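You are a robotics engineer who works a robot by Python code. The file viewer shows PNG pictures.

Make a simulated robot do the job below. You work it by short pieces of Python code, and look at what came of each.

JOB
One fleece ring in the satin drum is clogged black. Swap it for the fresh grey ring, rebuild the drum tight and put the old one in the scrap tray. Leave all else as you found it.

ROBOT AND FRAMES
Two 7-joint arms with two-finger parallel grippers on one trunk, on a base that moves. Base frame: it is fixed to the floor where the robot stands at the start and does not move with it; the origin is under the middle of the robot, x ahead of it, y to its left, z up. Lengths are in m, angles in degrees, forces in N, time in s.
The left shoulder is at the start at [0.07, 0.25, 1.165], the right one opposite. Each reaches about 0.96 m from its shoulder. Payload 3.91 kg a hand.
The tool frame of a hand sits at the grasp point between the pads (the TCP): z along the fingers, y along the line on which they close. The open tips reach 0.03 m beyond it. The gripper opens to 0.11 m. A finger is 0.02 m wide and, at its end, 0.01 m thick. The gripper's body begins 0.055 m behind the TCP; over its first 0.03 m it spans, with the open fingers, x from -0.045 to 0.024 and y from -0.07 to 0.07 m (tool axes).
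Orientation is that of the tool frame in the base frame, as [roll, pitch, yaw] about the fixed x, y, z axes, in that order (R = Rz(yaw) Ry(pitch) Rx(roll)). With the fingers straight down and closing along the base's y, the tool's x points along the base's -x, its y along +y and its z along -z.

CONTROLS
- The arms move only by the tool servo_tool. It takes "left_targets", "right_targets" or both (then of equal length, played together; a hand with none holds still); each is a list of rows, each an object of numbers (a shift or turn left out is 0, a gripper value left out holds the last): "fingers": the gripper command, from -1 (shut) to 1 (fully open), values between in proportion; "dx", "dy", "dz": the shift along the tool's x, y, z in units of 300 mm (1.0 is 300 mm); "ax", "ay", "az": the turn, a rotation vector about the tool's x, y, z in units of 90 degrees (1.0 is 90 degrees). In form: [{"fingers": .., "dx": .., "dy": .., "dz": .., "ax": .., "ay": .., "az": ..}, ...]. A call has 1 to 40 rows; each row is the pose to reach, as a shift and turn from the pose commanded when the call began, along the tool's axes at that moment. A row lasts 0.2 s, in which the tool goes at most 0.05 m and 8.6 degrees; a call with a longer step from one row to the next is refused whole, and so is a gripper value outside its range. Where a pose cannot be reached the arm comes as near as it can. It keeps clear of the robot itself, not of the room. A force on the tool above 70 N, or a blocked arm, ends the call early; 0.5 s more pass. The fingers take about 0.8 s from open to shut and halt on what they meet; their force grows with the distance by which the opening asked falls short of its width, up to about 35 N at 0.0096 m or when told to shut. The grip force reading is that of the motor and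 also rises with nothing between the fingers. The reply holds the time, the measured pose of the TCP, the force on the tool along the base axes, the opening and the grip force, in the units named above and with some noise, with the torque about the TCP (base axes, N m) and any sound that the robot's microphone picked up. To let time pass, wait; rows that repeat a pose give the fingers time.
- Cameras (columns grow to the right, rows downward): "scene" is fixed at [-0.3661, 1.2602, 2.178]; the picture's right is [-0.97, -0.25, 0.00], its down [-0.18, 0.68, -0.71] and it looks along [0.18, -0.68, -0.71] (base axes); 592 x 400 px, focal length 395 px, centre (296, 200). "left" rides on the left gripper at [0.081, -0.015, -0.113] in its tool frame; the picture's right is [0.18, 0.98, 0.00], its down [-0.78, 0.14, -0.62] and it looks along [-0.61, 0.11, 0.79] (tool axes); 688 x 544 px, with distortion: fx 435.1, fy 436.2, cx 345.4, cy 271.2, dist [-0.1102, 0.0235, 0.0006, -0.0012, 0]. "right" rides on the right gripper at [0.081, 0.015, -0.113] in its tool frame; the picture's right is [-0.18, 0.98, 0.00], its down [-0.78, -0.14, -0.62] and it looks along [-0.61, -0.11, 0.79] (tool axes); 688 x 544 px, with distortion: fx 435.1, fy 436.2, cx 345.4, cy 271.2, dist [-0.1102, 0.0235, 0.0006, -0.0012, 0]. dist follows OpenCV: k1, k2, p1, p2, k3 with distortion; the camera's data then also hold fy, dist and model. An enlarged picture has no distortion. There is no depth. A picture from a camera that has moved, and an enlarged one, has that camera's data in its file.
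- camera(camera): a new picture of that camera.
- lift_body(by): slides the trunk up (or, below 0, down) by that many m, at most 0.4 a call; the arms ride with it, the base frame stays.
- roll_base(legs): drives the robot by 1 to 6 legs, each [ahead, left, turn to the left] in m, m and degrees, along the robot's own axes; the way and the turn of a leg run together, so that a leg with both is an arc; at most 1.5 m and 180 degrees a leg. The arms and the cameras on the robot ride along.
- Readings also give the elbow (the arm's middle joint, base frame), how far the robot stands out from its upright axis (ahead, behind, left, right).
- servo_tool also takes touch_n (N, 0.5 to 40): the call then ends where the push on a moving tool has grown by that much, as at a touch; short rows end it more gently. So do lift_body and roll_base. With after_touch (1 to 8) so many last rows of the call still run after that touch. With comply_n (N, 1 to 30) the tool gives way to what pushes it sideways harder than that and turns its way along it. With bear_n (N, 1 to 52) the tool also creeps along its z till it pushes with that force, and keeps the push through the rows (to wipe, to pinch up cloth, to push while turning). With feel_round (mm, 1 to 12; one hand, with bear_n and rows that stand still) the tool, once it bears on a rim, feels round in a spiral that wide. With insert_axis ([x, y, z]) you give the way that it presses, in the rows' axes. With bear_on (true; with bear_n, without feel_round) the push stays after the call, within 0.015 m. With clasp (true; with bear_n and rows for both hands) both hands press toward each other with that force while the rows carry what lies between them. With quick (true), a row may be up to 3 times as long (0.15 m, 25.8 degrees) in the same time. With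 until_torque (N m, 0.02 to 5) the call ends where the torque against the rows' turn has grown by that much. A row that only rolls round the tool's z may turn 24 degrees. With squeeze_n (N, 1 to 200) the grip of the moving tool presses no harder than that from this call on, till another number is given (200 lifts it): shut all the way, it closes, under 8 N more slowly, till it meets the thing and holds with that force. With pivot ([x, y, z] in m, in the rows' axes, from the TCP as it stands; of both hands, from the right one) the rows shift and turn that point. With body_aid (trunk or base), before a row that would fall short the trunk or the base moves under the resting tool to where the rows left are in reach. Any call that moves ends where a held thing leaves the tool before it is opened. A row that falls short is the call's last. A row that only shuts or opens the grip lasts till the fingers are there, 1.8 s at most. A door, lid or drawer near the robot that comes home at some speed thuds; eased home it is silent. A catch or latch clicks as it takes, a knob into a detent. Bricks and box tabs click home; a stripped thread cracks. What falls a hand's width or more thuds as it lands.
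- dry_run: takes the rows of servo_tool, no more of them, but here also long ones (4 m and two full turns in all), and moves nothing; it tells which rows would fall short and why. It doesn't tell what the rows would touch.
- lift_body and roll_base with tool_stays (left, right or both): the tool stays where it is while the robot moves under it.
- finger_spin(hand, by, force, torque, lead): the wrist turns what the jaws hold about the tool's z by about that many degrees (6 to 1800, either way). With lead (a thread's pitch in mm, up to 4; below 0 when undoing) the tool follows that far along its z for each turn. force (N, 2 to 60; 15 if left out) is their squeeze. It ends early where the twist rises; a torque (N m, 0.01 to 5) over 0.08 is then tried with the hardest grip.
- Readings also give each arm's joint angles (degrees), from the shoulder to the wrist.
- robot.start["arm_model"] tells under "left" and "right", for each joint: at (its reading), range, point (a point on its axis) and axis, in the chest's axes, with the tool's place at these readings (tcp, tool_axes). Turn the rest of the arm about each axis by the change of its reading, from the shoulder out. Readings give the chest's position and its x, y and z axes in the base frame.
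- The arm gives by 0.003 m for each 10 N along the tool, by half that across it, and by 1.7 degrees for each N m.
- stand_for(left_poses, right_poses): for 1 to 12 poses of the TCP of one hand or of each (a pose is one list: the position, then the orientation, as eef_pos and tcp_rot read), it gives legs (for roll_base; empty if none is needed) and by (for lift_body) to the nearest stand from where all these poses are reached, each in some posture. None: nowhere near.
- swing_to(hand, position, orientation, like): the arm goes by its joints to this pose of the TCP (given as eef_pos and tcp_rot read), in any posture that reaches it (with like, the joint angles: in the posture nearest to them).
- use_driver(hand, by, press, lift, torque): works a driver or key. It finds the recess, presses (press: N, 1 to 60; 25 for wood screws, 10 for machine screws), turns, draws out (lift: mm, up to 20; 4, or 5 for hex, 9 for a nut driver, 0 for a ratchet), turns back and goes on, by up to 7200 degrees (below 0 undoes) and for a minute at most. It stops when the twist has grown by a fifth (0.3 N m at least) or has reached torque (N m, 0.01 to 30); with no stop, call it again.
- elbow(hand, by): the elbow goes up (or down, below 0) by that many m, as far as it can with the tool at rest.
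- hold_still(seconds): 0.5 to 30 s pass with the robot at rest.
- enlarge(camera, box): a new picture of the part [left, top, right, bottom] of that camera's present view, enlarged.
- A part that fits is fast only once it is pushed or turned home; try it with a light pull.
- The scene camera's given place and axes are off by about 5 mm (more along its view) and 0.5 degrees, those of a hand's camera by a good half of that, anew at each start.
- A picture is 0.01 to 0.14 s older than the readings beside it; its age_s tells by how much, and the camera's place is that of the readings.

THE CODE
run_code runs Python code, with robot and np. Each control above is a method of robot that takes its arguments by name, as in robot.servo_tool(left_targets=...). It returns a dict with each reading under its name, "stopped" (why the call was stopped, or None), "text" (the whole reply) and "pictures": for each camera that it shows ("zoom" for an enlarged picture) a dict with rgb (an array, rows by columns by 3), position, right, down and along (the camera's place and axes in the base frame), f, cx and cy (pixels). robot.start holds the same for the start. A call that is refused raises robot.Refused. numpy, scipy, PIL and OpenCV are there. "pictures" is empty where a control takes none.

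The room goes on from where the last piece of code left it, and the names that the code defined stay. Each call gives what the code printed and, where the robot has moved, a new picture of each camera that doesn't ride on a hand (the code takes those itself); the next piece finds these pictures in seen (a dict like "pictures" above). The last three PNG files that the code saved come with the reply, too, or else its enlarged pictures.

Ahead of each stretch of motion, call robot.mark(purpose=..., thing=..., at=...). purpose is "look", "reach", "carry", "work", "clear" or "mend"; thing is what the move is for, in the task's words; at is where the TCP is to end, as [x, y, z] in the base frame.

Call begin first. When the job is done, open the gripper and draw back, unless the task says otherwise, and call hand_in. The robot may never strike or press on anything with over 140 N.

Request:
begin()

```text
The code runs in /workdir/runs/start0.
time_s: 0.0
left_eef_pos: [0.63, 0.3022, 1.2139]
left_tcp_rot: [-180.0, 0.0, 180.0]
left_ft_force: [-0.3, 0.5, 1.1]
left_wrist_torque: [0.0, -0.01, -0.01]
left_finger_gap: 0.11
left_grasp_force: 0.1
left_joint angles: [104.5, 43.2, -75.5, 82.0, -82.3, 115.3, -138.1]
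left_elbow: [0.3651, 0.5102, 1.2445]
right_eef_pos: [0.3922, -0.1612, 1.1441]
right_tcp_rot: [-179.9, -0.1, 180.0]
right_ft_force: [-0.6, -0.4, 0.5]
right_wrist_torque: [-0.02, -0.03, 0.01]
right_finger_gap: 0.11
right_grasp_force: 0.0
right_joint angles: [89.2, 40.0, -57.2, 128.7, -69.0, 115.1, -86.8]
right_elbow: [0.386, -0.4984, 1.1719]
trunk travel left (down, up): [-0.6, 0.34]
robot x, y, heading: [-0.0015, 0.0039, -0.1]
stands out: [0.688, 0.29, 0.59, 0.577]
chest position: [0.0037, 0.0008, 1.1638]
chest axes: [[1.0, 0.0, -0.0039], [0.0, 1.0, -0.0003], [0.0039, 0.0003, 1.0]]
at 0 s; pictures: scene
```

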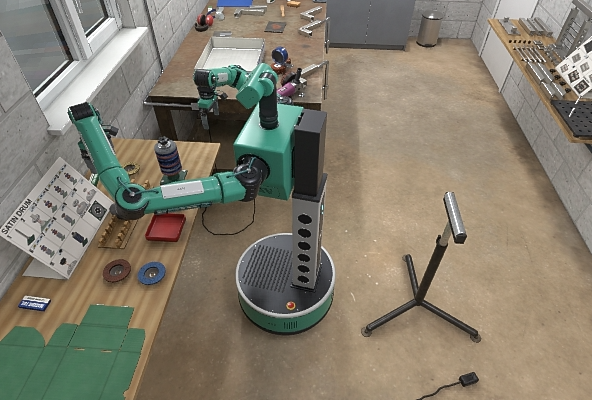

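```python
from PIL import Image
import json
print(robot.start.keys())
print(robot.start['text'])
print(robot.start['arm_model'])
def save(p,name):
    Image.fromarray(np.asarray(p['rgb']).astype(np.uint8)).save(name)
r=robot.camera(camera='left'); save(r['pictures']['left'],'l0.png'); L0=r['pictures']['left']
r=robot.camera(camera='right'); save(r['pictures']['right'],'r0.png'); R0=r['pictures']['right']
r=robot.enlarge(camera='scene',box=[0,120,230,300]); save(r['pictures']['zoom'],'z0.png')
print({k:v for k,v in L0.items() if k!='rgb'})
```

```text
dict_keys(['stopped', 'text', 'time_s', 'left_eef_pos', 'left_tcp_rot', 'left_ft_force', 'left_wrist_torque', 'left_finger_gap', 'left_grasp_force', 'left_joint angles', 'left_elbow', 'right_eef_pos', 'right_tcp_rot', 'right_ft_force', 'right_wrist_torque', 'right_finger_gap', 'right_grasp_force', 'right_joint angles', 'right_elbow', 'trunk travel left (down, up)', 'robot x, y, heading', 'stands out', 'chest position', 'chest axes', 'pictures', 'arm_model'])
time_s: 0.0
left_eef_pos: [0.63, 0.3022, 1.2139]
left_tcp_rot: [-180.0, 0.0, 180.0]
left_ft_force: [-0.3, 0.5, 1.1]
left_wrist_torque: [0.0, -0.01, -0.01]
left_finger_gap: 0.11
left_grasp_force: 0.1
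left_joint angles: [104.5, 43.2, -75.5, 82.0, -82.3, 115.3, -138.1]
left_elbow: [0.3651, 0.5102, 1.2445]
right_eef_pos: [0.3922, -0.1612, 1.1441]
right_tcp_rot: [-179.9, -0.1, 180.0]
right_ft_force: [-0.6, -0.4, 0.5]
right_wrist_torque: [-0.02, -0.03, 0.01]
right_finger_gap: 0.11
right_grasp_force: 0.0
right_joint angles: [89.2, 40.0, -57.2, 128.7, -69.0, 115.1, -86.8]
right_elbow: [0.386, -0.4984, 1.1719]
trunk travel left (down, up): [-0.6, 0.34]
robot x, y, heading: [-0.0015, 0.0039, -0.1]
stands out: [0.688, 0.29, 0.59, 0.577]
chest position: [0.0037, 0.0008, 1.1638]
chest axes: [[1.0, 0.0, -0.0039], [0.0, 1.0, -0.0003], [0.0039, 0.0003, 1.0]]
{'left': {'at': [104.48, 43.16, -75.52, 81.99, -82.29, 115.27, -138.06], 'range': [[-66.0, 170.0], [-23.0, 147.0], [-147.0, 147.0], [2.0, 144.0], [-164.0, 164.0], [-115.0, 115.0], [-172.0, 172.0]], 'point': [[0.0654, 0.174, 0.0006], [0.0654, 0.2496, 0.0007], [0.1501, 0.3317, 0.0229], [0.3592, 0.5091, 0.083], [0.4508, 0.4531, 0.1367], [0.6193, 0.301, 0.2453], [0.6198, 0.3011, 0.1903]], 'axis': [[0.0, -1.0, -0.0003], [-0.2539, -0.0003, 0.9672], [-0.7056, -0.6839, -0.1854], [0.4113, -0.1822, -0.8931], [-0.6697, 0.6042, -0.4317], [0.6679, 0.7443, 0.0056], [-0.0077, -0.0006, 1.0]], 'slides': [False, False, False, False, False, False, False], 'tcp': [0.6208, 0.3011, 0.0553], 'tool_axes': [[-1.0, -0.0007, -0.0077], [-0.0007, 1.0, 0.0006], [0.0077, 0.0006, -1.0]]}, 'right': {'at': [89.23, 40.04, -57.15, 128.72, -69.04, 115.11, -86.83], 'range': [[-66.0, 170.0], [-23.0, 147.0], [-147.0, 147.0], [2.0, 144.0], [-164.0, 164.0], [-115.0, 115.0], [-172.0, 172.0]], 'point': [[0.0654, -0.1748, 0.0005], [0.0654, -0.2504, 0.0005], [0.1573, -0.3276, -0.0004], [0.3825, -0.4948, 0.0083], [0.395, -0.3898, 0.0651], [0.3816, -0.1623, 0.1718], [0.382,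 -0.1623, 0.1168]], 'axis': [[0.0, -1.0, -0.0003], [-0.0095, 0.0003, -1.0], [0.7655, -0.6434, -0.0075], [-0.341, -0.4155, 0.8433], [-0.0531, 0.9041, 0.424], [-0.9984, -0.0554, -0.0069], [0.0069, 0.0, -1.0]], 'slides': [False, False, False, False, False, False, False], 'tcp': [0.3829, -0.1623, -0.0182], 'tool_axes': [[-1.0, -0.0001, -0.0069], [-0.0001, 1.0, 0.0], [0.0069, 0.0, -1.0]]}}
{'position': array([0.5507, 0.2872, 1.3277]), 'right': array([-0.1787,  0.9839, -0.0012]), 'down': array([0.7758, 0.1416, 0.6149]), 'along': array([ 0.6052,  0.1089, -0.7886]), 'f': 435.1, 'cx': 345.4, 'cy': 271.2, 'fy': 436.2, 'dist': array([-0.1102,  0.0235,  0.0006, -0.0012,  0.    ]), 'model': 'radial', 'age_s': 0.029}
at 0 s; pictures: l0.png, r0.png, z0.png
```

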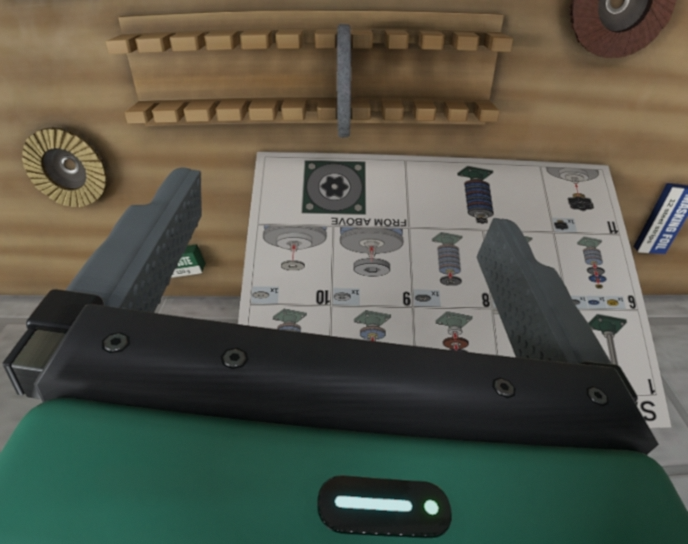

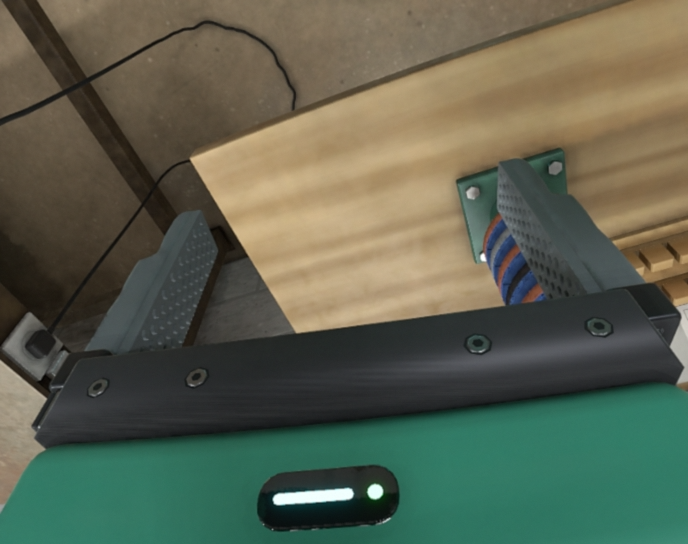

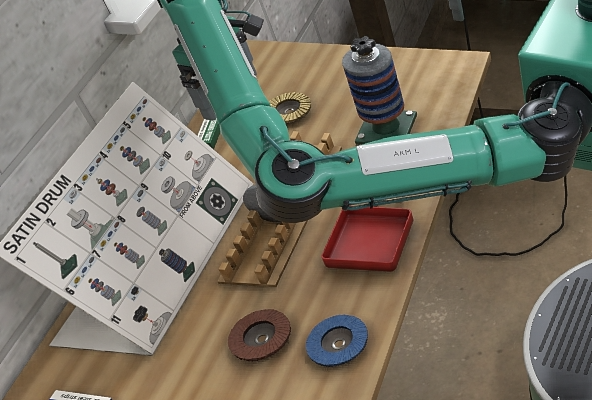

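```python
r=robot.enlarge(camera='scene',box=[135,128,200,190]); save(r['pictures']['zoom'],'z1.png'); Zd=r['pictures']['zoom']
print({k:(v if k!='rgb' else v.shape) for k,v in Zd.items()})
r=robot.enlarge(camera='scene',box=[0,150,115,285]); save(r['pictures']['zoom'],'z2.png')
r=robot.enlarge(camera='left',box=[235,140,660,400]); 
Image.fromarray(np.asarray(r['pictures']['zoom']['rgb'])[::-1,::-1]).save('z3.png')
```

```text
{'position': array([-0.3661,  1.2602,  2.178 ]), 'right': array([-0.9684, -0.2494,  0.    ]), 'down': array([-0.1764,  0.6848, -0.707 ]), 'along': array([ 0.1763, -0.6847, -0.7072]), 'f': 2550.6, 'cx': 1125.0, 'cy': 464.5, 'age_s': 0.064, 'rgb': (400, 592, 3)}
at 0 s; pictures: z1.png, z2.png, z3.png
```

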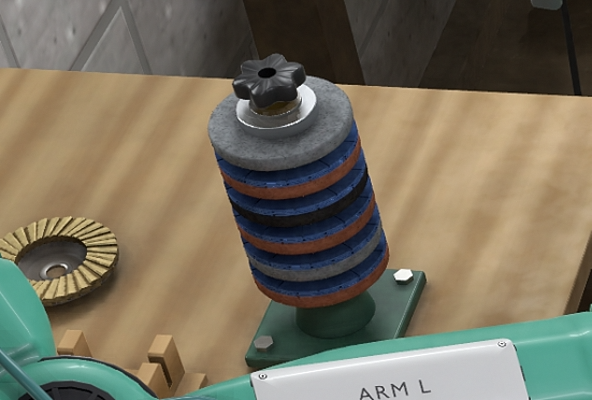

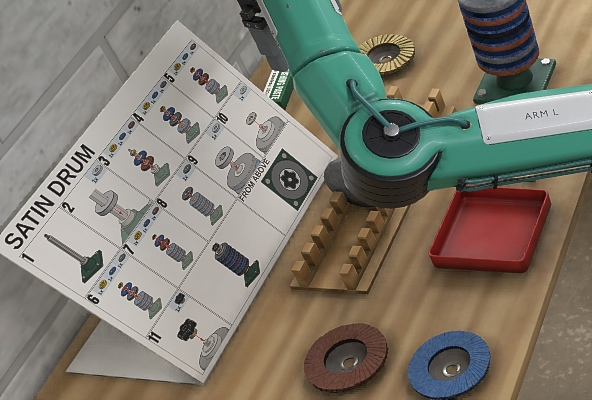

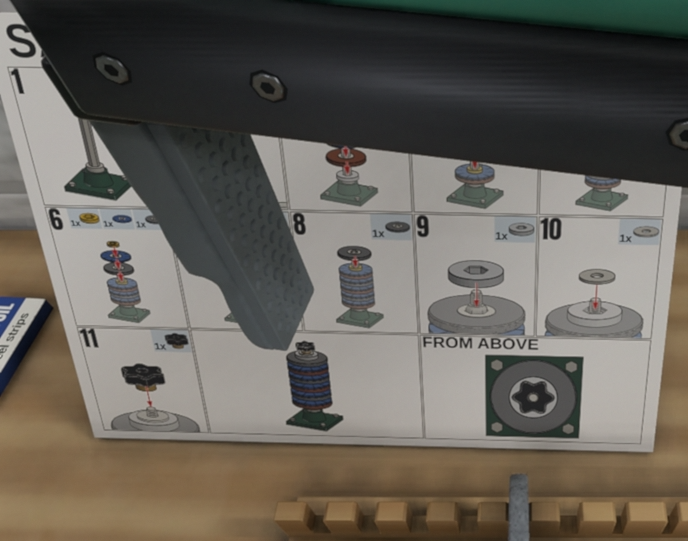

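```python
import cv2
def zoom(cam,box):
    return robot.enlarge(camera=cam,box=box)['pictures']['zoom']
def proj(p,P):
    P=np.atleast_2d(P)-p['position']
    x=P@p['right']; y=P@p['down']; z=P@p['along']
    u=x/z; v=y/z
    if 'dist' in p and p.get('dist') is not None:
        k1,k2,p1,p2,k3=p['dist']; r2=u*u+v*v; s=1+k1*r2+k2*r2*r2+k3*r2**3
        u,v=u*s+2*p1*u*v+p2*(r2+2*u*u), v*s+p1*(r2+2*v*v)+2*p2*u*v
    return np.stack([p['cx']+p['f']*u,p['cy']+p.get('fy',p['f'])*v],-1)
def ray(p,u,v):
    fy=p.get('fy',p['f'])
    if 'dist' in p and p.get('dist') is not None:
        K=np.array([[p['f'],0,p['cx']],[0,fy,p['cy']],[0,0,1.]])
        x,y=cv2.undistortPointsIter(np.array([[[u,v]]],float),K,np.array(p['dist'],float),None,None,(3,50,1e-9))[0,0]
    else:
        x=(u-p['cx'])/p['f']; y=(v-p['cy'])/fy
    d=p['right']*x+p['down']*y+p['along']
    return d/np.linalg.norm(d)
def onz(p,u,v,z):
    d=ray(p,u,v); return p['position']+d*(z-p['position'][2])/d[2]
def tri(obs):
    A=np.zeros((3,3)); b=np.zeros(3)
    for p,u,v in obs:
        d=ray(p,u,v); M=np.eye(3)-np.outer(d,d); A+=M; b+=M@p['position']
    X=np.linalg.solve(A,b)
    return X,[np.round(proj(p,X)[0]-[u,v],1) for p,u,v in obs]
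# mosaic of scene card
S0=robot.start['pictures']['scene']
tiles=[]
sc=8
mos=np.zeros((140*sc,120*sc,3),np.uint8)
for (x0,y0) in [(0,150),(50,150),(0,195),(50,195),(0,240),(50,240)]:
    z=zoom('scene',[x0,y0,x0+72,y0+49])
    s=z['f']/S0['f']
    # mosaic px -> scene px -> zoom px
    X,Y=np.meshgrid(np.arange(120*sc)/sc,150+np.arange(140*sc)/sc)
    U=(X-S0['cx'])*s+z['cx']; V=(Y-S0['cy'])*s+z['cy']
    m=(U>=0)&(U<=591)&(V>=0)&(V<=399)
    im=cv2.remap(np.asarray(z['rgb']),U.astype(np.float32),V.astype(np.float32),cv2.INTER_CUBIC)
    mos[m]=im[m]
    print(s)
Image.fromarray(mos).save('mos.png')
```

```text
8.163926132051605
8.163926132051605
8.163926132051605
8.163926132051605
8.163926132051605
8.163926132051605
at 0 s; pictures: mos.png
```

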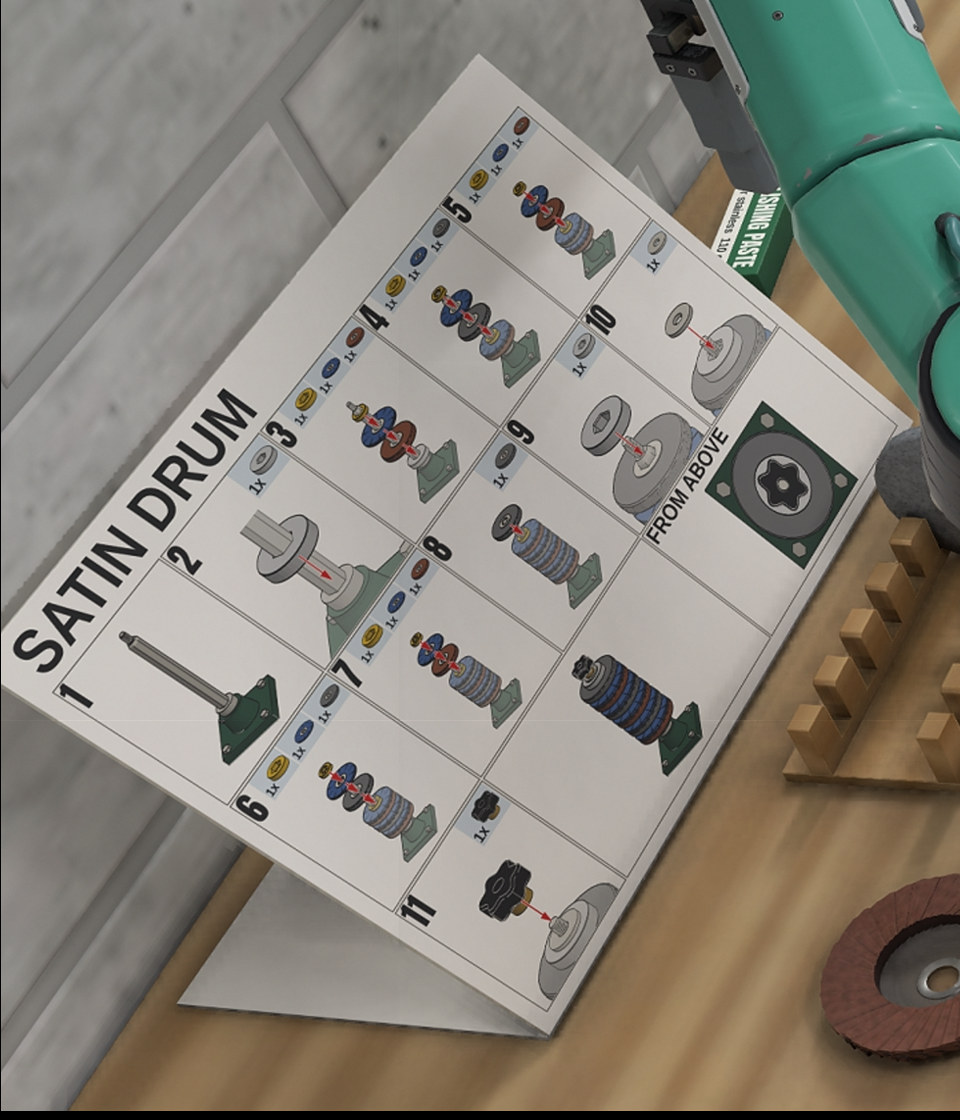

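```python
src=np.float32([[53,692],[518,106],[898,426],[553,1012]])
dst=np.float32([[40,140],[1640,140],[1640,1140],[40,1140]])
H=cv2.getPerspectiveTransform(src,dst)
Image.fromarray(cv2.warpPerspective(mos,H,(1680,1180),flags=cv2.INTER_CUBIC)).save('card.png')
z=zoom('left',[240,215,420,315]); Image.fromarray(cv2.resize(np.asarray(z['rgb'])[::-1,::-1],None,fx=1.5,fy=1.5,interpolation=cv2.INTER_CUBIC)).save('z4.png')
z=zoom('scene',[148,133,188,160]); Image.fromarray(cv2.resize(np.asarray(z['rgb']),None,fx=1.5,fy=1.5,interpolation=cv2.INTER_CUBIC)).save('z5.png')
```

```text
at 0 s; pictures: card.png, z4.png, z5.png
```

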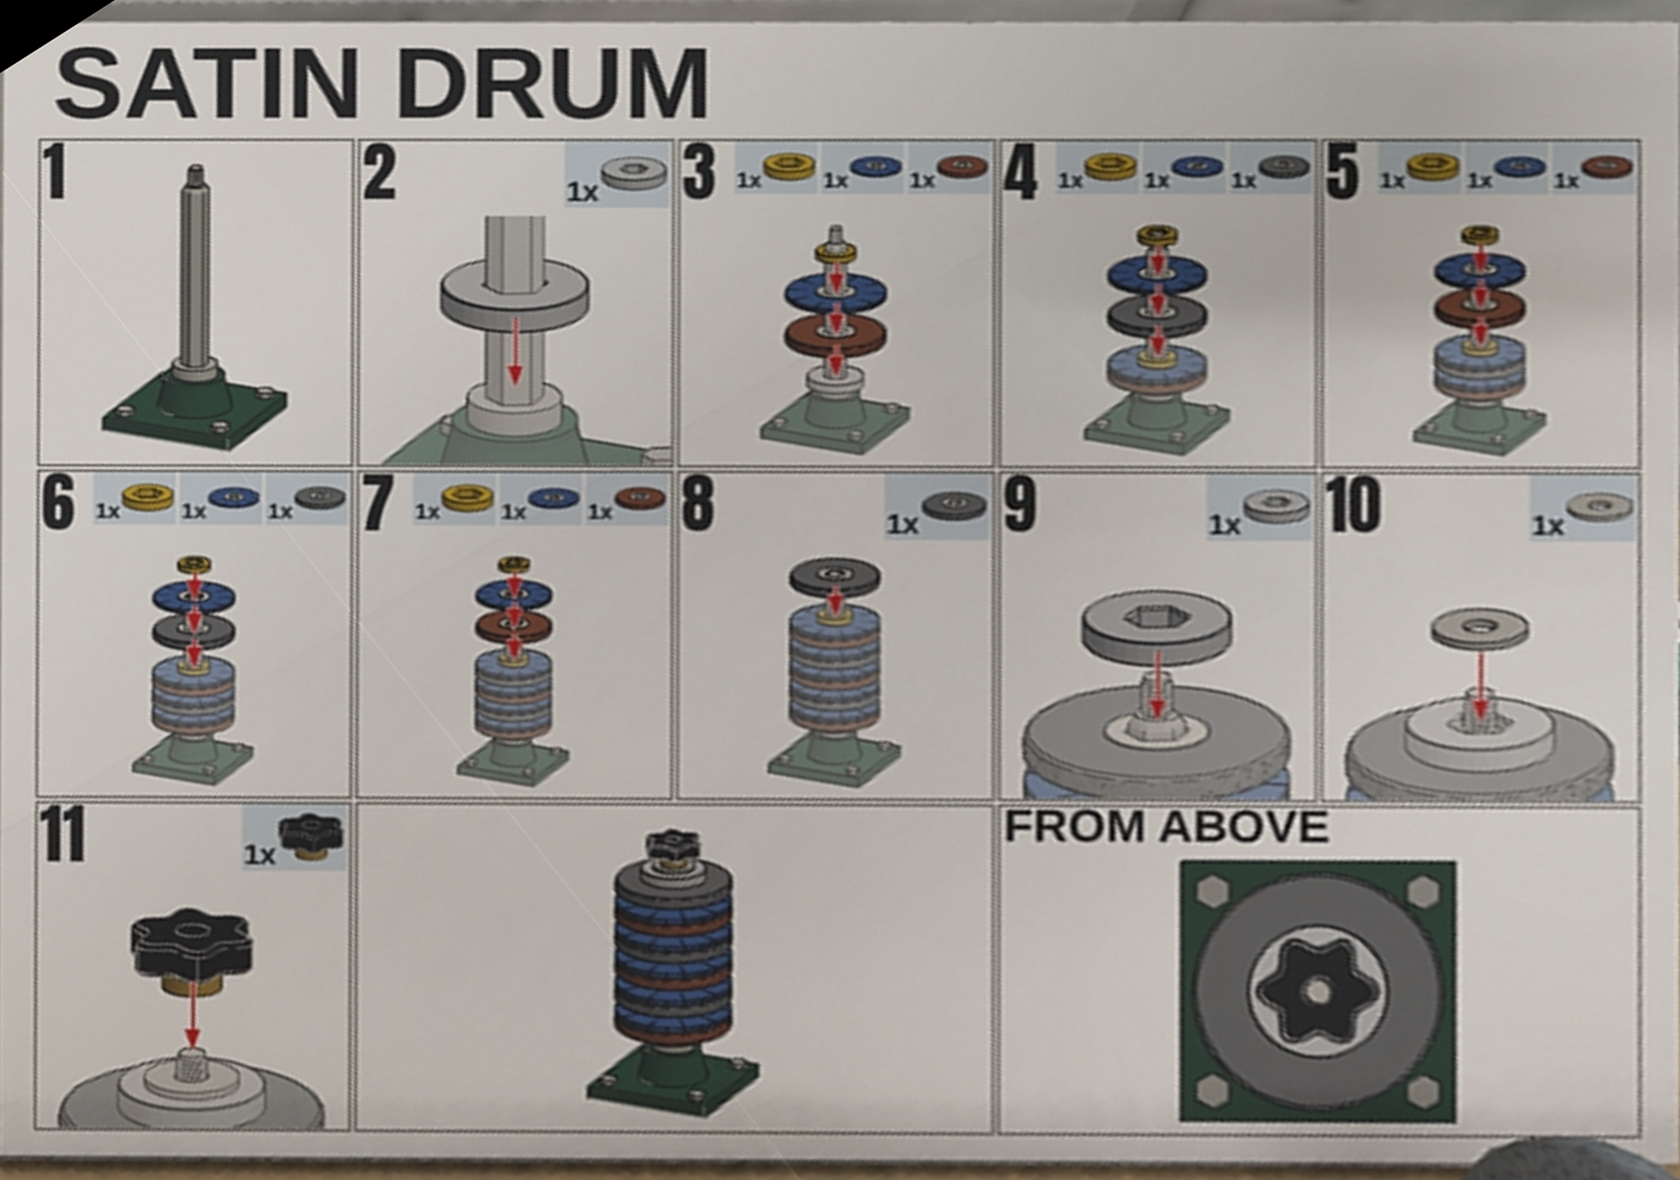

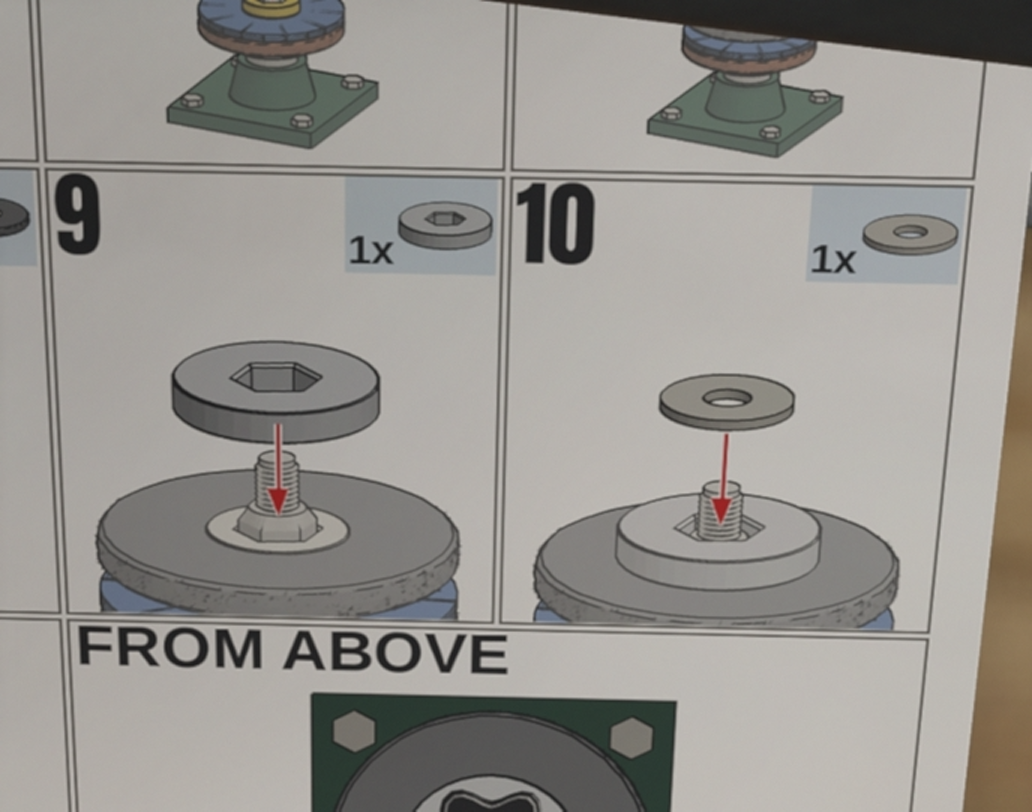

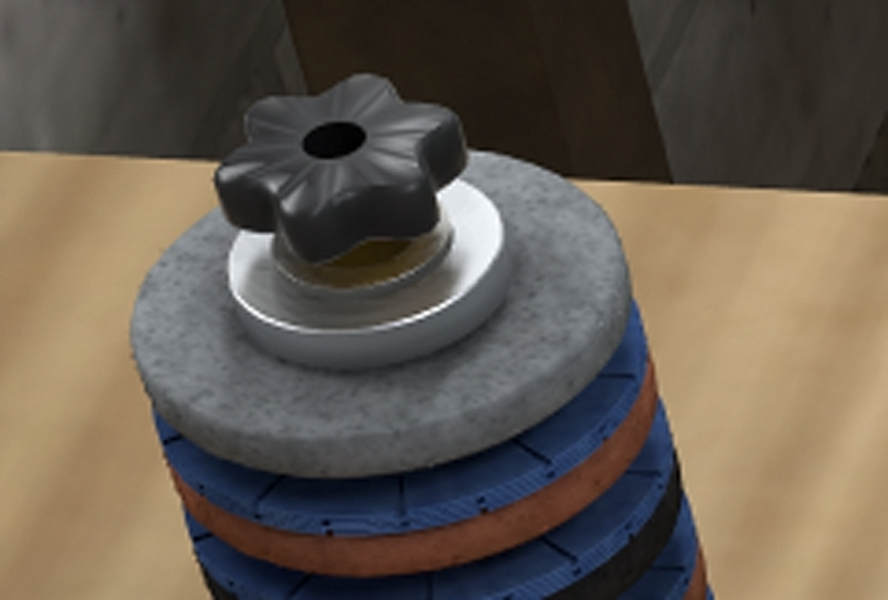

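```python
Zr=zoom('right',[440,130,600,310]); save(Zr,'zr.png')
Zl=zoom('left',[90,0,530,170]); save(Zl,'zl.png')
Zs=zoom('scene',[80,195,200,276]); save(Zs,'zs.png')
for z in (Zr,Zl,Zs): print(z['f'],z['cx'],z['cy'],z['rgb'].shape)
```

```text
1248.5 -178.0 426.2 (541, 688, 3)
632.3 401.0 443.8 (541, 688, 3)
1950.3 1065.6 24.9 (400, 592, 3)
at 0 s; pictures: zr.png, zl.png, zs.png
```

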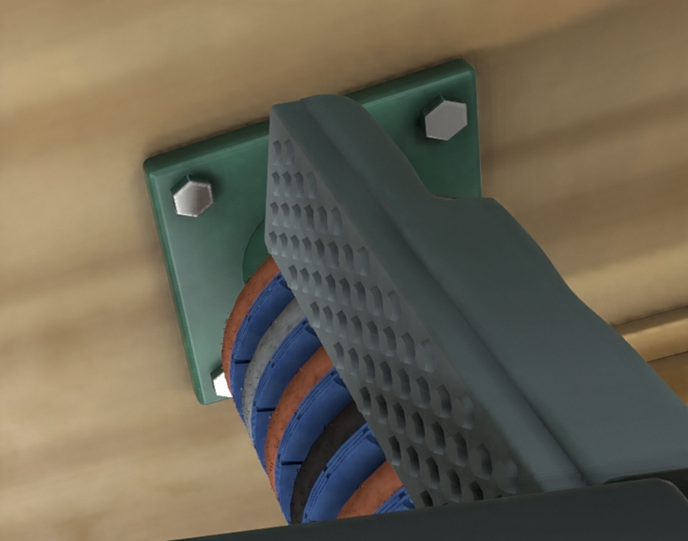

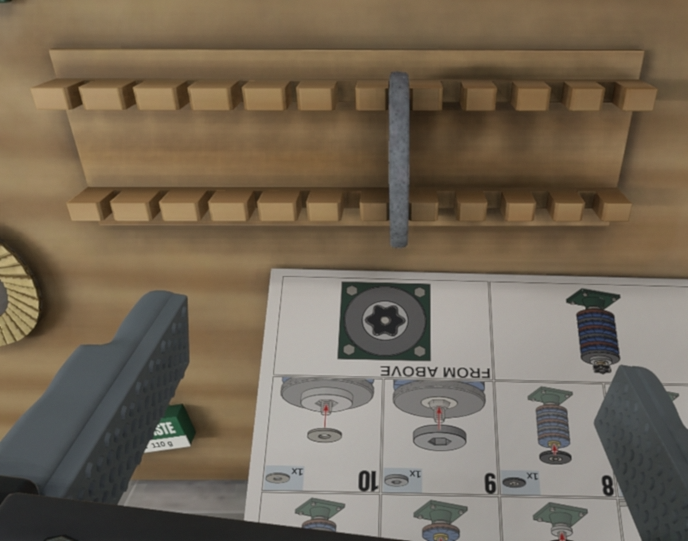

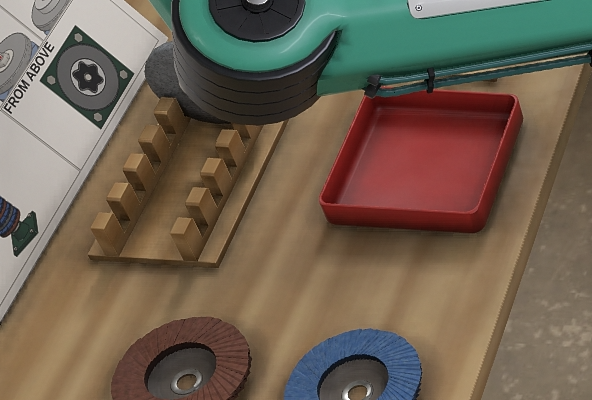

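```python
print('bolt',tri([(Zd,403,274),(Zr,193,198)]))
print('plate corner',tri([(Zd,425,271),(Zr,144,163)]))
print('rack c1',tri([(Zs,218,264),(Zl,643,50)]))
print('rack c2',tri([(Zs,89,255),(Zl,608,224)]))
print('card knob',tri([(Zs,87,77),(Zl,385,320)]))
Zt=zoom('scene',[195,128,245,162]); save(Zt,'zt.png')
Zt2=zoom('right',[150,120,250,200]); save(Zt2,'zt2.png')
print('tcorner',tri([(S0,221,143.5),(R0,191,157)]))
```

```text
bolt (array([ 0.54131114, -0.05674919,  0.87783877]), [array([13.5,  6.8]), array([ 7. , 32.4])])
plate corner (array([ 0.52977698, -0.07122924,  0.87127512]), [array([14.9,  6.8]), array([ 8.6, 35.2])])
rack c1 (array([0.57652696, 0.44629351, 0.86977372]), [array([ 7.9, -1. ]), array([ 2.6, 10.3])])
rack c2 (array([0.68442826, 0.46611696, 0.87002598]), [array([10.5,  0.6]), array([ 2.3, 11. ])])
card knob (array([0.76855272, 0.31666656, 0.91324057]), [array([11. ,  1.6]), array([ 3.1, 12. ])])
tcorner (array([ 0.44988442, -0.31286383,  0.8820735 ]), [array([1.4, 0.1]), array([4.9, 6.8])])
at 0 s; pictures: zt.png, zt2.png
```

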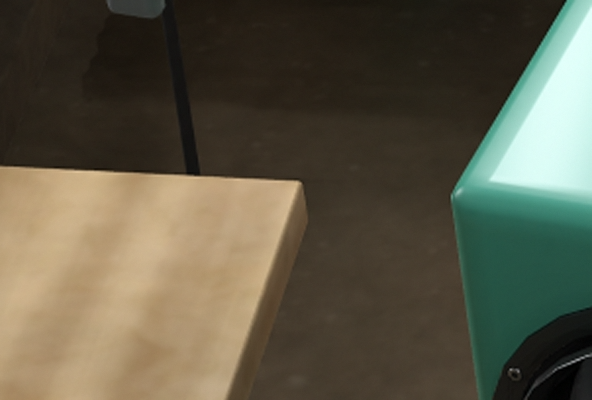

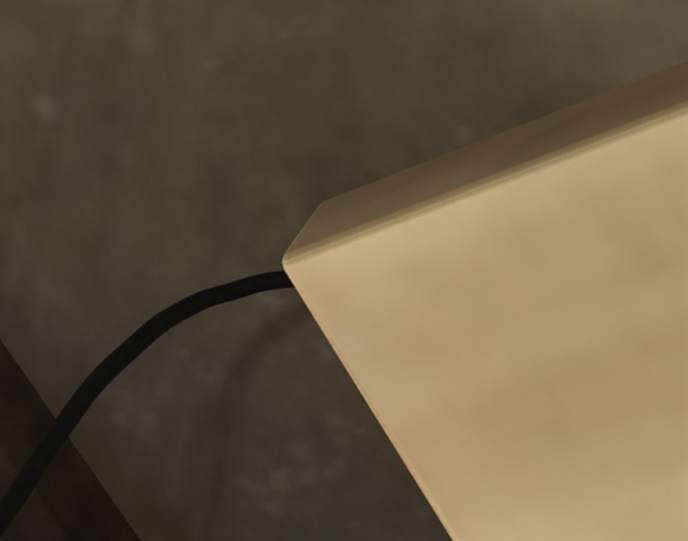

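```python
np.set_printoptions(precision=4,suppress=True)
for zt in (0.85,0.865):
    print('zt',zt)
    print('bolts R',[onz(Zr,*uv,zt+0.015) for uv in [(193,198),(445,119),(224,384)]])
    print('bolts S',[onz(Zd,*uv,zt+0.015) for uv in [(403,274),(263,343)]])
    print('corner',onz(Zt2,285,263,zt),onz(Zt,301,182,zt))
    print('edge R',onz(R0,630,2,zt),'edge S',onz(S0,135,399,zt),onz(Zs,470,399,zt))
    print('rack L',[onz(Zl,*uv,zt+0.004) for uv in [(50,50),(643,50),(608,224),(99,224)]])
    print('rack S',[onz(Zs,*uv,zt+0.004) for uv in [(218,264),(89,255)]])
    print('tray S',[onz(Zs,*uv,zt+0.025) for uv in [(320,203),(484,213),(520,94),(366,90)]])
    print('yellow',onz(L0,68,163,zt+0.005),'red',onz(Zs,186,380,zt+0.005))
    print('card',onz(Zl,271,268,zt),onz(L0,609,165,zt))
# drum from scene zoom
b1=onz(Zd,403,274,0.88); b2=onz(Zd,263,343,0.88); c=(b1+b2)/2; print(c)
for z in np.arange(0.9,1.13,0.02): print(round(z,2),proj(Zd,[c[0],c[1],z]))
d=(c+[0,0,0.18]-Zd['position'])@Zd['along']; print('mm/px',1000*d/Zd['f'])
```

```text
zt 0.85
bolts R [array([ 0.5358, -0.0562,  0.865 ]), array([0.521 , 0.0263, 0.865 ]), array([ 0.619 , -0.0443,  0.865 ])]
bolts S [array([ 0.5641, -0.0746,  0.865 ]), array([0.632 , 0.0261, 0.865 ])]
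corner [ 0.4548 -0.3307  0.85  ] [ 0.4811 -0.3501  0.85  ]
edge R [0.3817 0.0865 0.85  ] edge S [0.2359 0.9624 0.85  ] [0.3244 0.5083 0.85  ]
rack L [array([0.6402, 0.0746, 0.854 ]), array([0.5724, 0.4478, 0.854 ]), array([0.6816, 0.4676, 0.854 ]), array([0.7497, 0.0932, 0.854 ])]
rack S [array([0.5938, 0.4391, 0.854 ]), array([0.7064, 0.458 , 0.854 ])]
tray S [array([0.5294, 0.3707, 0.875 ]), array([0.3869, 0.3456, 0.875 ]), array([0.4186, 0.2091, 0.875 ]), array([0.5571, 0.2397, 0.875 ])]
yellow [ 0.811  -0.0055  0.855 ] red [0.5533 0.5519 0.855 ]
card [0.763  0.2211 0.85  ] [0.6983 0.6402 0.85  ]
zt 0.865
bolts R [array([ 0.5272, -0.0596,  0.88  ]), array([0.5129, 0.0197, 0.88  ]), array([ 0.6072, -0.0482,  0.88  ])]
bolts S [array([ 0.5535, -0.0593,  0.88  ]), array([0.6206, 0.0402, 0.88  ])]
corner [ 0.4496 -0.3238  0.865 ] [ 0.4715 -0.3319  0.865 ]
edge R [0.3792 0.0779 0.865 ] edge S [0.2291 0.9658 0.865 ] [0.3166 0.5168 0.865 ]
rack L [array([0.6374, 0.0813, 0.869 ]), array([0.5717, 0.4427, 0.869 ]), array([0.6774, 0.4618, 0.869 ]), array([0.7434, 0.0994, 0.869 ])]
rack S [array([0.5829, 0.4484, 0.869 ]), array([0.6942, 0.4671, 0.869 ])]
tray S [array([0.5191, 0.381 , 0.89  ]), array([0.3782, 0.3561, 0.89  ]), array([0.4095, 0.2212, 0.89  ]), array([0.5465, 0.2514, 0.89  ])]
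yellow [0.8027 0.0038 0.87  ] red [0.5429 0.5599 0.87  ]
card [0.7563 0.2232 0.865 ] [0.6936 0.6291 0.865 ]
[ 0.587  -0.0096  0.88  ]
0.9 [[328.3435 288.2925]]
0.92 [[322.4964 268.2843]]
0.94 [[316.5629 247.9801]]
0.96 [[310.5409 227.3735]]
0.98 [[304.4285 206.4576]]
1.0 [[298.2237 185.2253]]
1.02 [[291.9244 163.6695]]
1.04 [[285.5283 141.7827]]
1.06 [[279.0333 119.5573]]
1.08 [[272.4369  96.9852]]
1.1 [[265.7369  74.0583]]
1.12 [[258.9308  50.7683]]
mm/px 0.7167266383671493
at 0 s; pictures: none, as the robot has not moved
```

```python
def up(z,f=2): return cv2.resize(np.asarray(z['rgb']),None,fx=f,fy=f,interpolation=cv2.INTER_CUBIC)
Za=zoom('right',[465,205,575,310]); Image.fromarray(up(Za,1.6)).save('a.png')
Zb=zoom('scene',[120,128,216,186]); print(Zb['f'])
ims=[np.asarray(zoom('scene',[120,128,216,186])['rgb']).astype(float) for i in range(6)]
Zb['rgb']=np.mean(ims,0).astype(np.uint8)
Image.fromarray(cv2.resize(Zb['rgb'][40:390,190:440],None,fx=4,fy=4,interpolation=cv2.INTER_CUBIC)).save('b.png')
Zf=zoom('left',[290,15,400,145]); Image.fromarray(up(Zf,1.5)).save('c.png')
```

```text
2437.9
at 0 s; pictures: a.png, b.png, c.png
```

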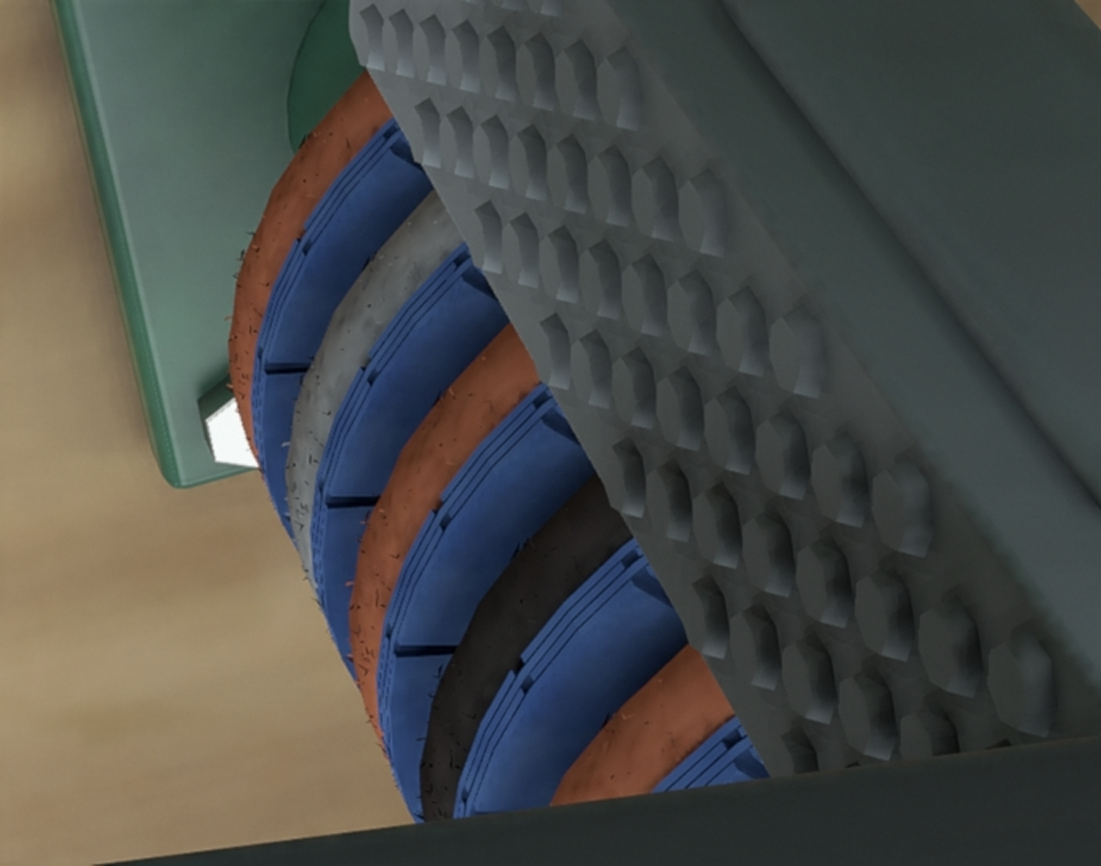

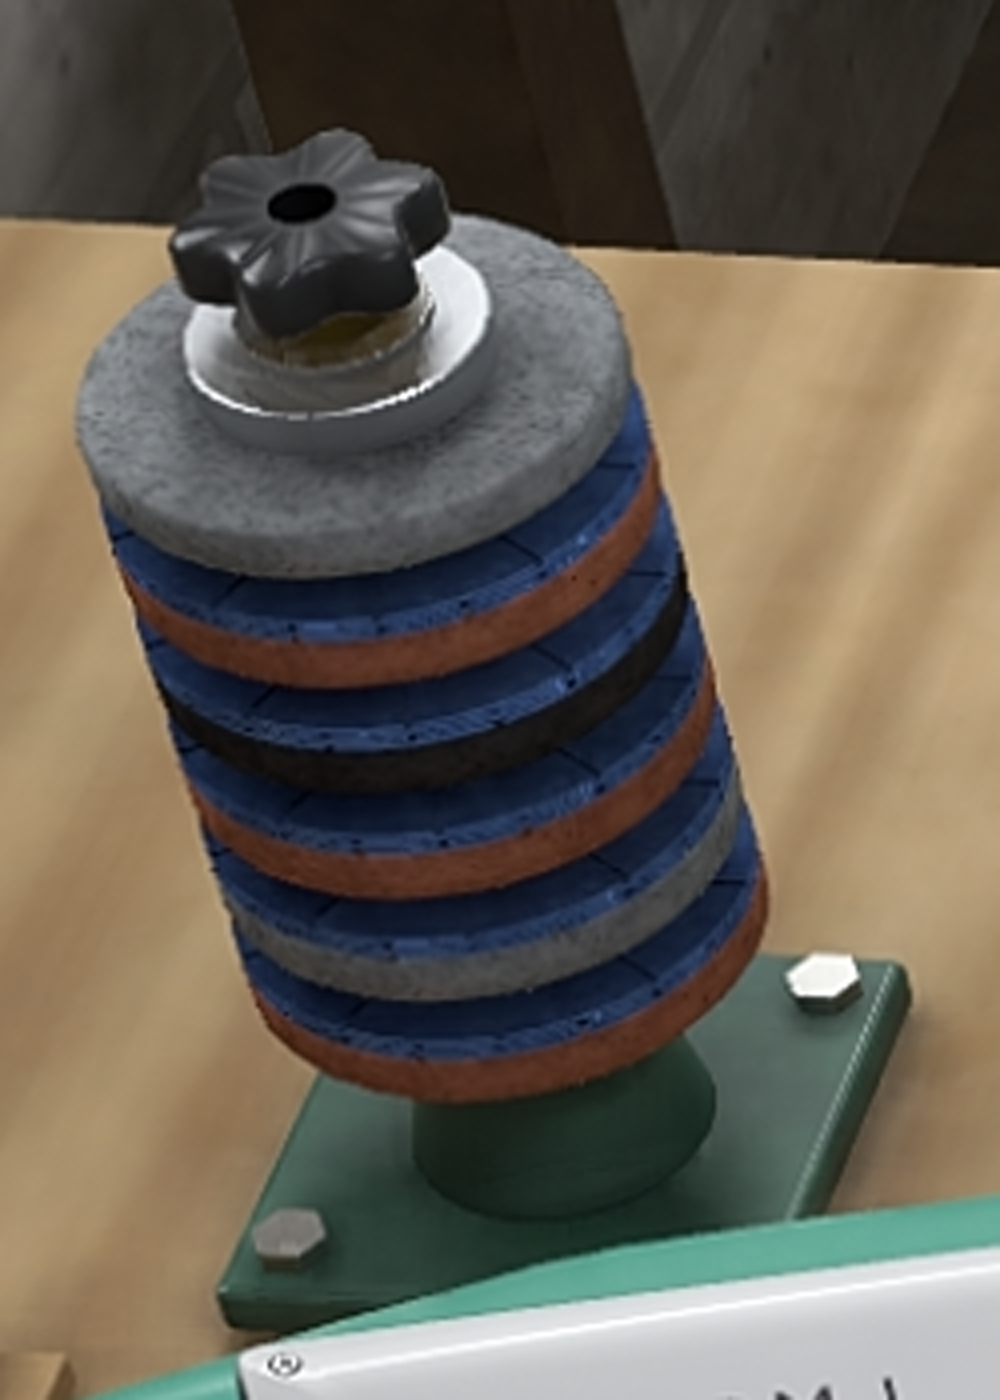

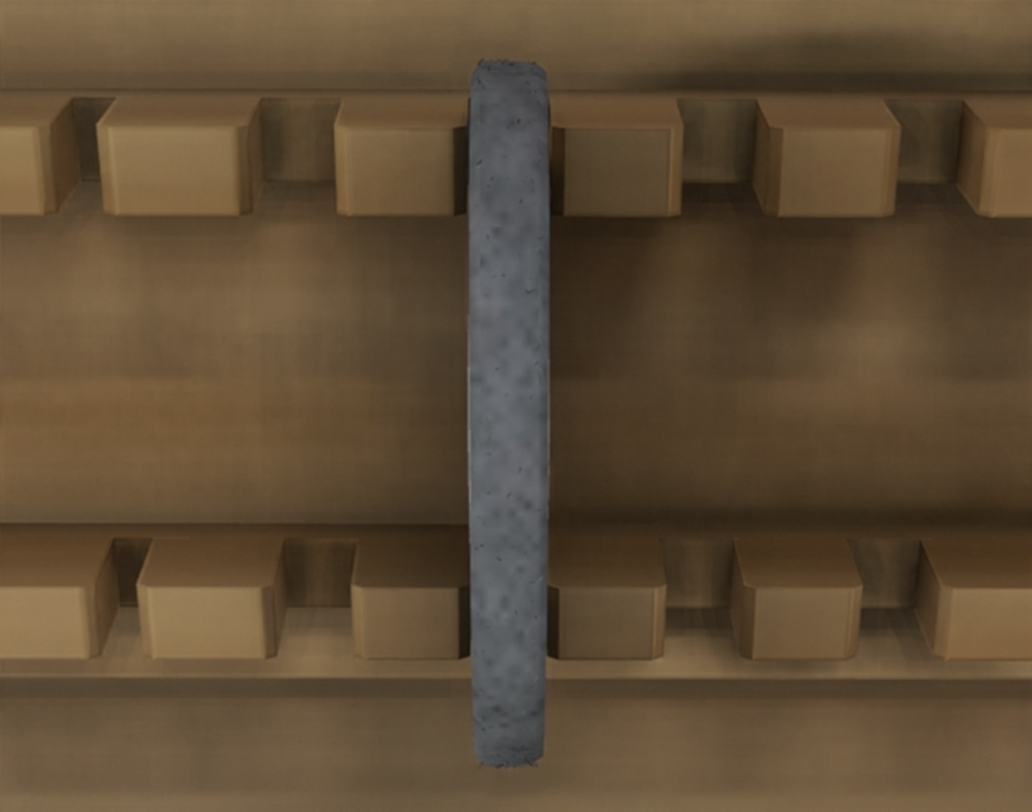

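```python
from scipy.optimize import least_squares
def B(x,y): return (x/4+190-0.375,y/4+40-0.375)
b1=onz(Zb,*B(823,977),0.88); b2=onz(Zb,*B(291,1233),0.88); cS=(b1+b2)/2; print(cS,np.linalg.norm(b1-b2)/2**.5)
def circ_res(p,pts,c,z,R):
    return [np.linalg.norm(onz(p,u,v,z)[:2]-c[:2])-R for u,v in pts]
def fitzR(pts,R=None,z0=1.0):
    pts=[B(*q) for q in pts]
    if R is None:
        s=least_squares(lambda x:circ_res(Zb,pts,cS,x[0],x[1]),[z0,0.05]); return s.x,np.round(s.fun*1000,1)
    s=least_squares(lambda x:circ_res(Zb,pts,cS,x[0],R),[z0]); return s.x,np.round(s.fun*1000,1)
print('grey top',fitzR([(77,410),(100,340),(180,280),(480,217),(560,247),(615,305),(630,350)],z0=1.06))
print('flange top',fitzR([(184,350),(220,400),(310,417),(400,400),(470,355),(490,305),(460,258)],z0=1.07))
R=0.0475
for n,pts,z0 in [('grey bot',[(200,555),(320,579),(450,560),(560,500)],1.05),('blue5 bot',[(330,643),(450,622),(220,630)],1.04),('red5 bot',[(340,689),(470,668),(230,675)],1.03),
   ('blue4 bot',[(360,752),(480,735),(260,742)],1.01),('black bot',[(370,793),(490,776),(270,783)],1.0),('blue3 bot',[(380,856),(500,840)],0.99),('red3 bot',[(390,899),(510,882)],0.98),('red1 bot',[(450,1102),(570,1086)],0.93)]:
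    print(n,fitzR(pts,R,z0))
s=least_squares(lambda x:proj(Zb,[cS[0],cS[1],x[0]])[0]-np.array(B(302,203)),[1.1]); print('knob top',s.x,s.fun)
zk=s.x[0]
for q in [(172,245),(215,162),(335,130),(440,182),(405,262),(265,292)]:
    d=onz(Zb,*B(*q),zk-0.002)-cS; print(q,round(np.hypot(d[0],d[1]),4),round(np.degrees(np.arctan2(d[1],d[0])),1))
```

```text
[ 0.5867 -0.0099  0.88  ] 0.08375170008231506
grey top (array([1.061 , 0.0507]), array([-1.3,  0.3, -1.1,  1.4,  0.3, -0.4,  0.8]))
flange top (array([1.073, 0.028]), array([-0.8, -0.6, -0.5,  0.3,  0.7,  0.4,  0.4]))
grey bot (array([1.0506]), array([-2.6, -0.4,  1.3,  0.9]))
blue5 bot (array([1.036]), array([ 0.1, -0.4,  0.4]))
red5 bot (array([1.0248]), array([-0.2, -0. ,  0.3]))
blue4 bot (array([1.0095]), array([-0.4,  0.2,  0.3]))
black bot (array([0.9995]), array([-0.4,  0. ,  0.5]))
blue3 bot (array([0.9844]), array([-0.,  0.]))
red3 bot (array([0.974]), array([ 0.2, -0.2]))
red1 bot (array([0.9223]), array([ 0., -0.]))
knob top [1.1011] [-0.8709  0.2543]
(172, 245) 0.0235 39.3
(215, 162) 0.0252 -24.2
(335, 130) 0.0258 -76.1
(440, 182) 0.0254 -143.6
(405, 262) 0.0273 160.9
(265, 292) 0.0242 102.6
at 0 s; pictures: none, as the robot has not moved
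```

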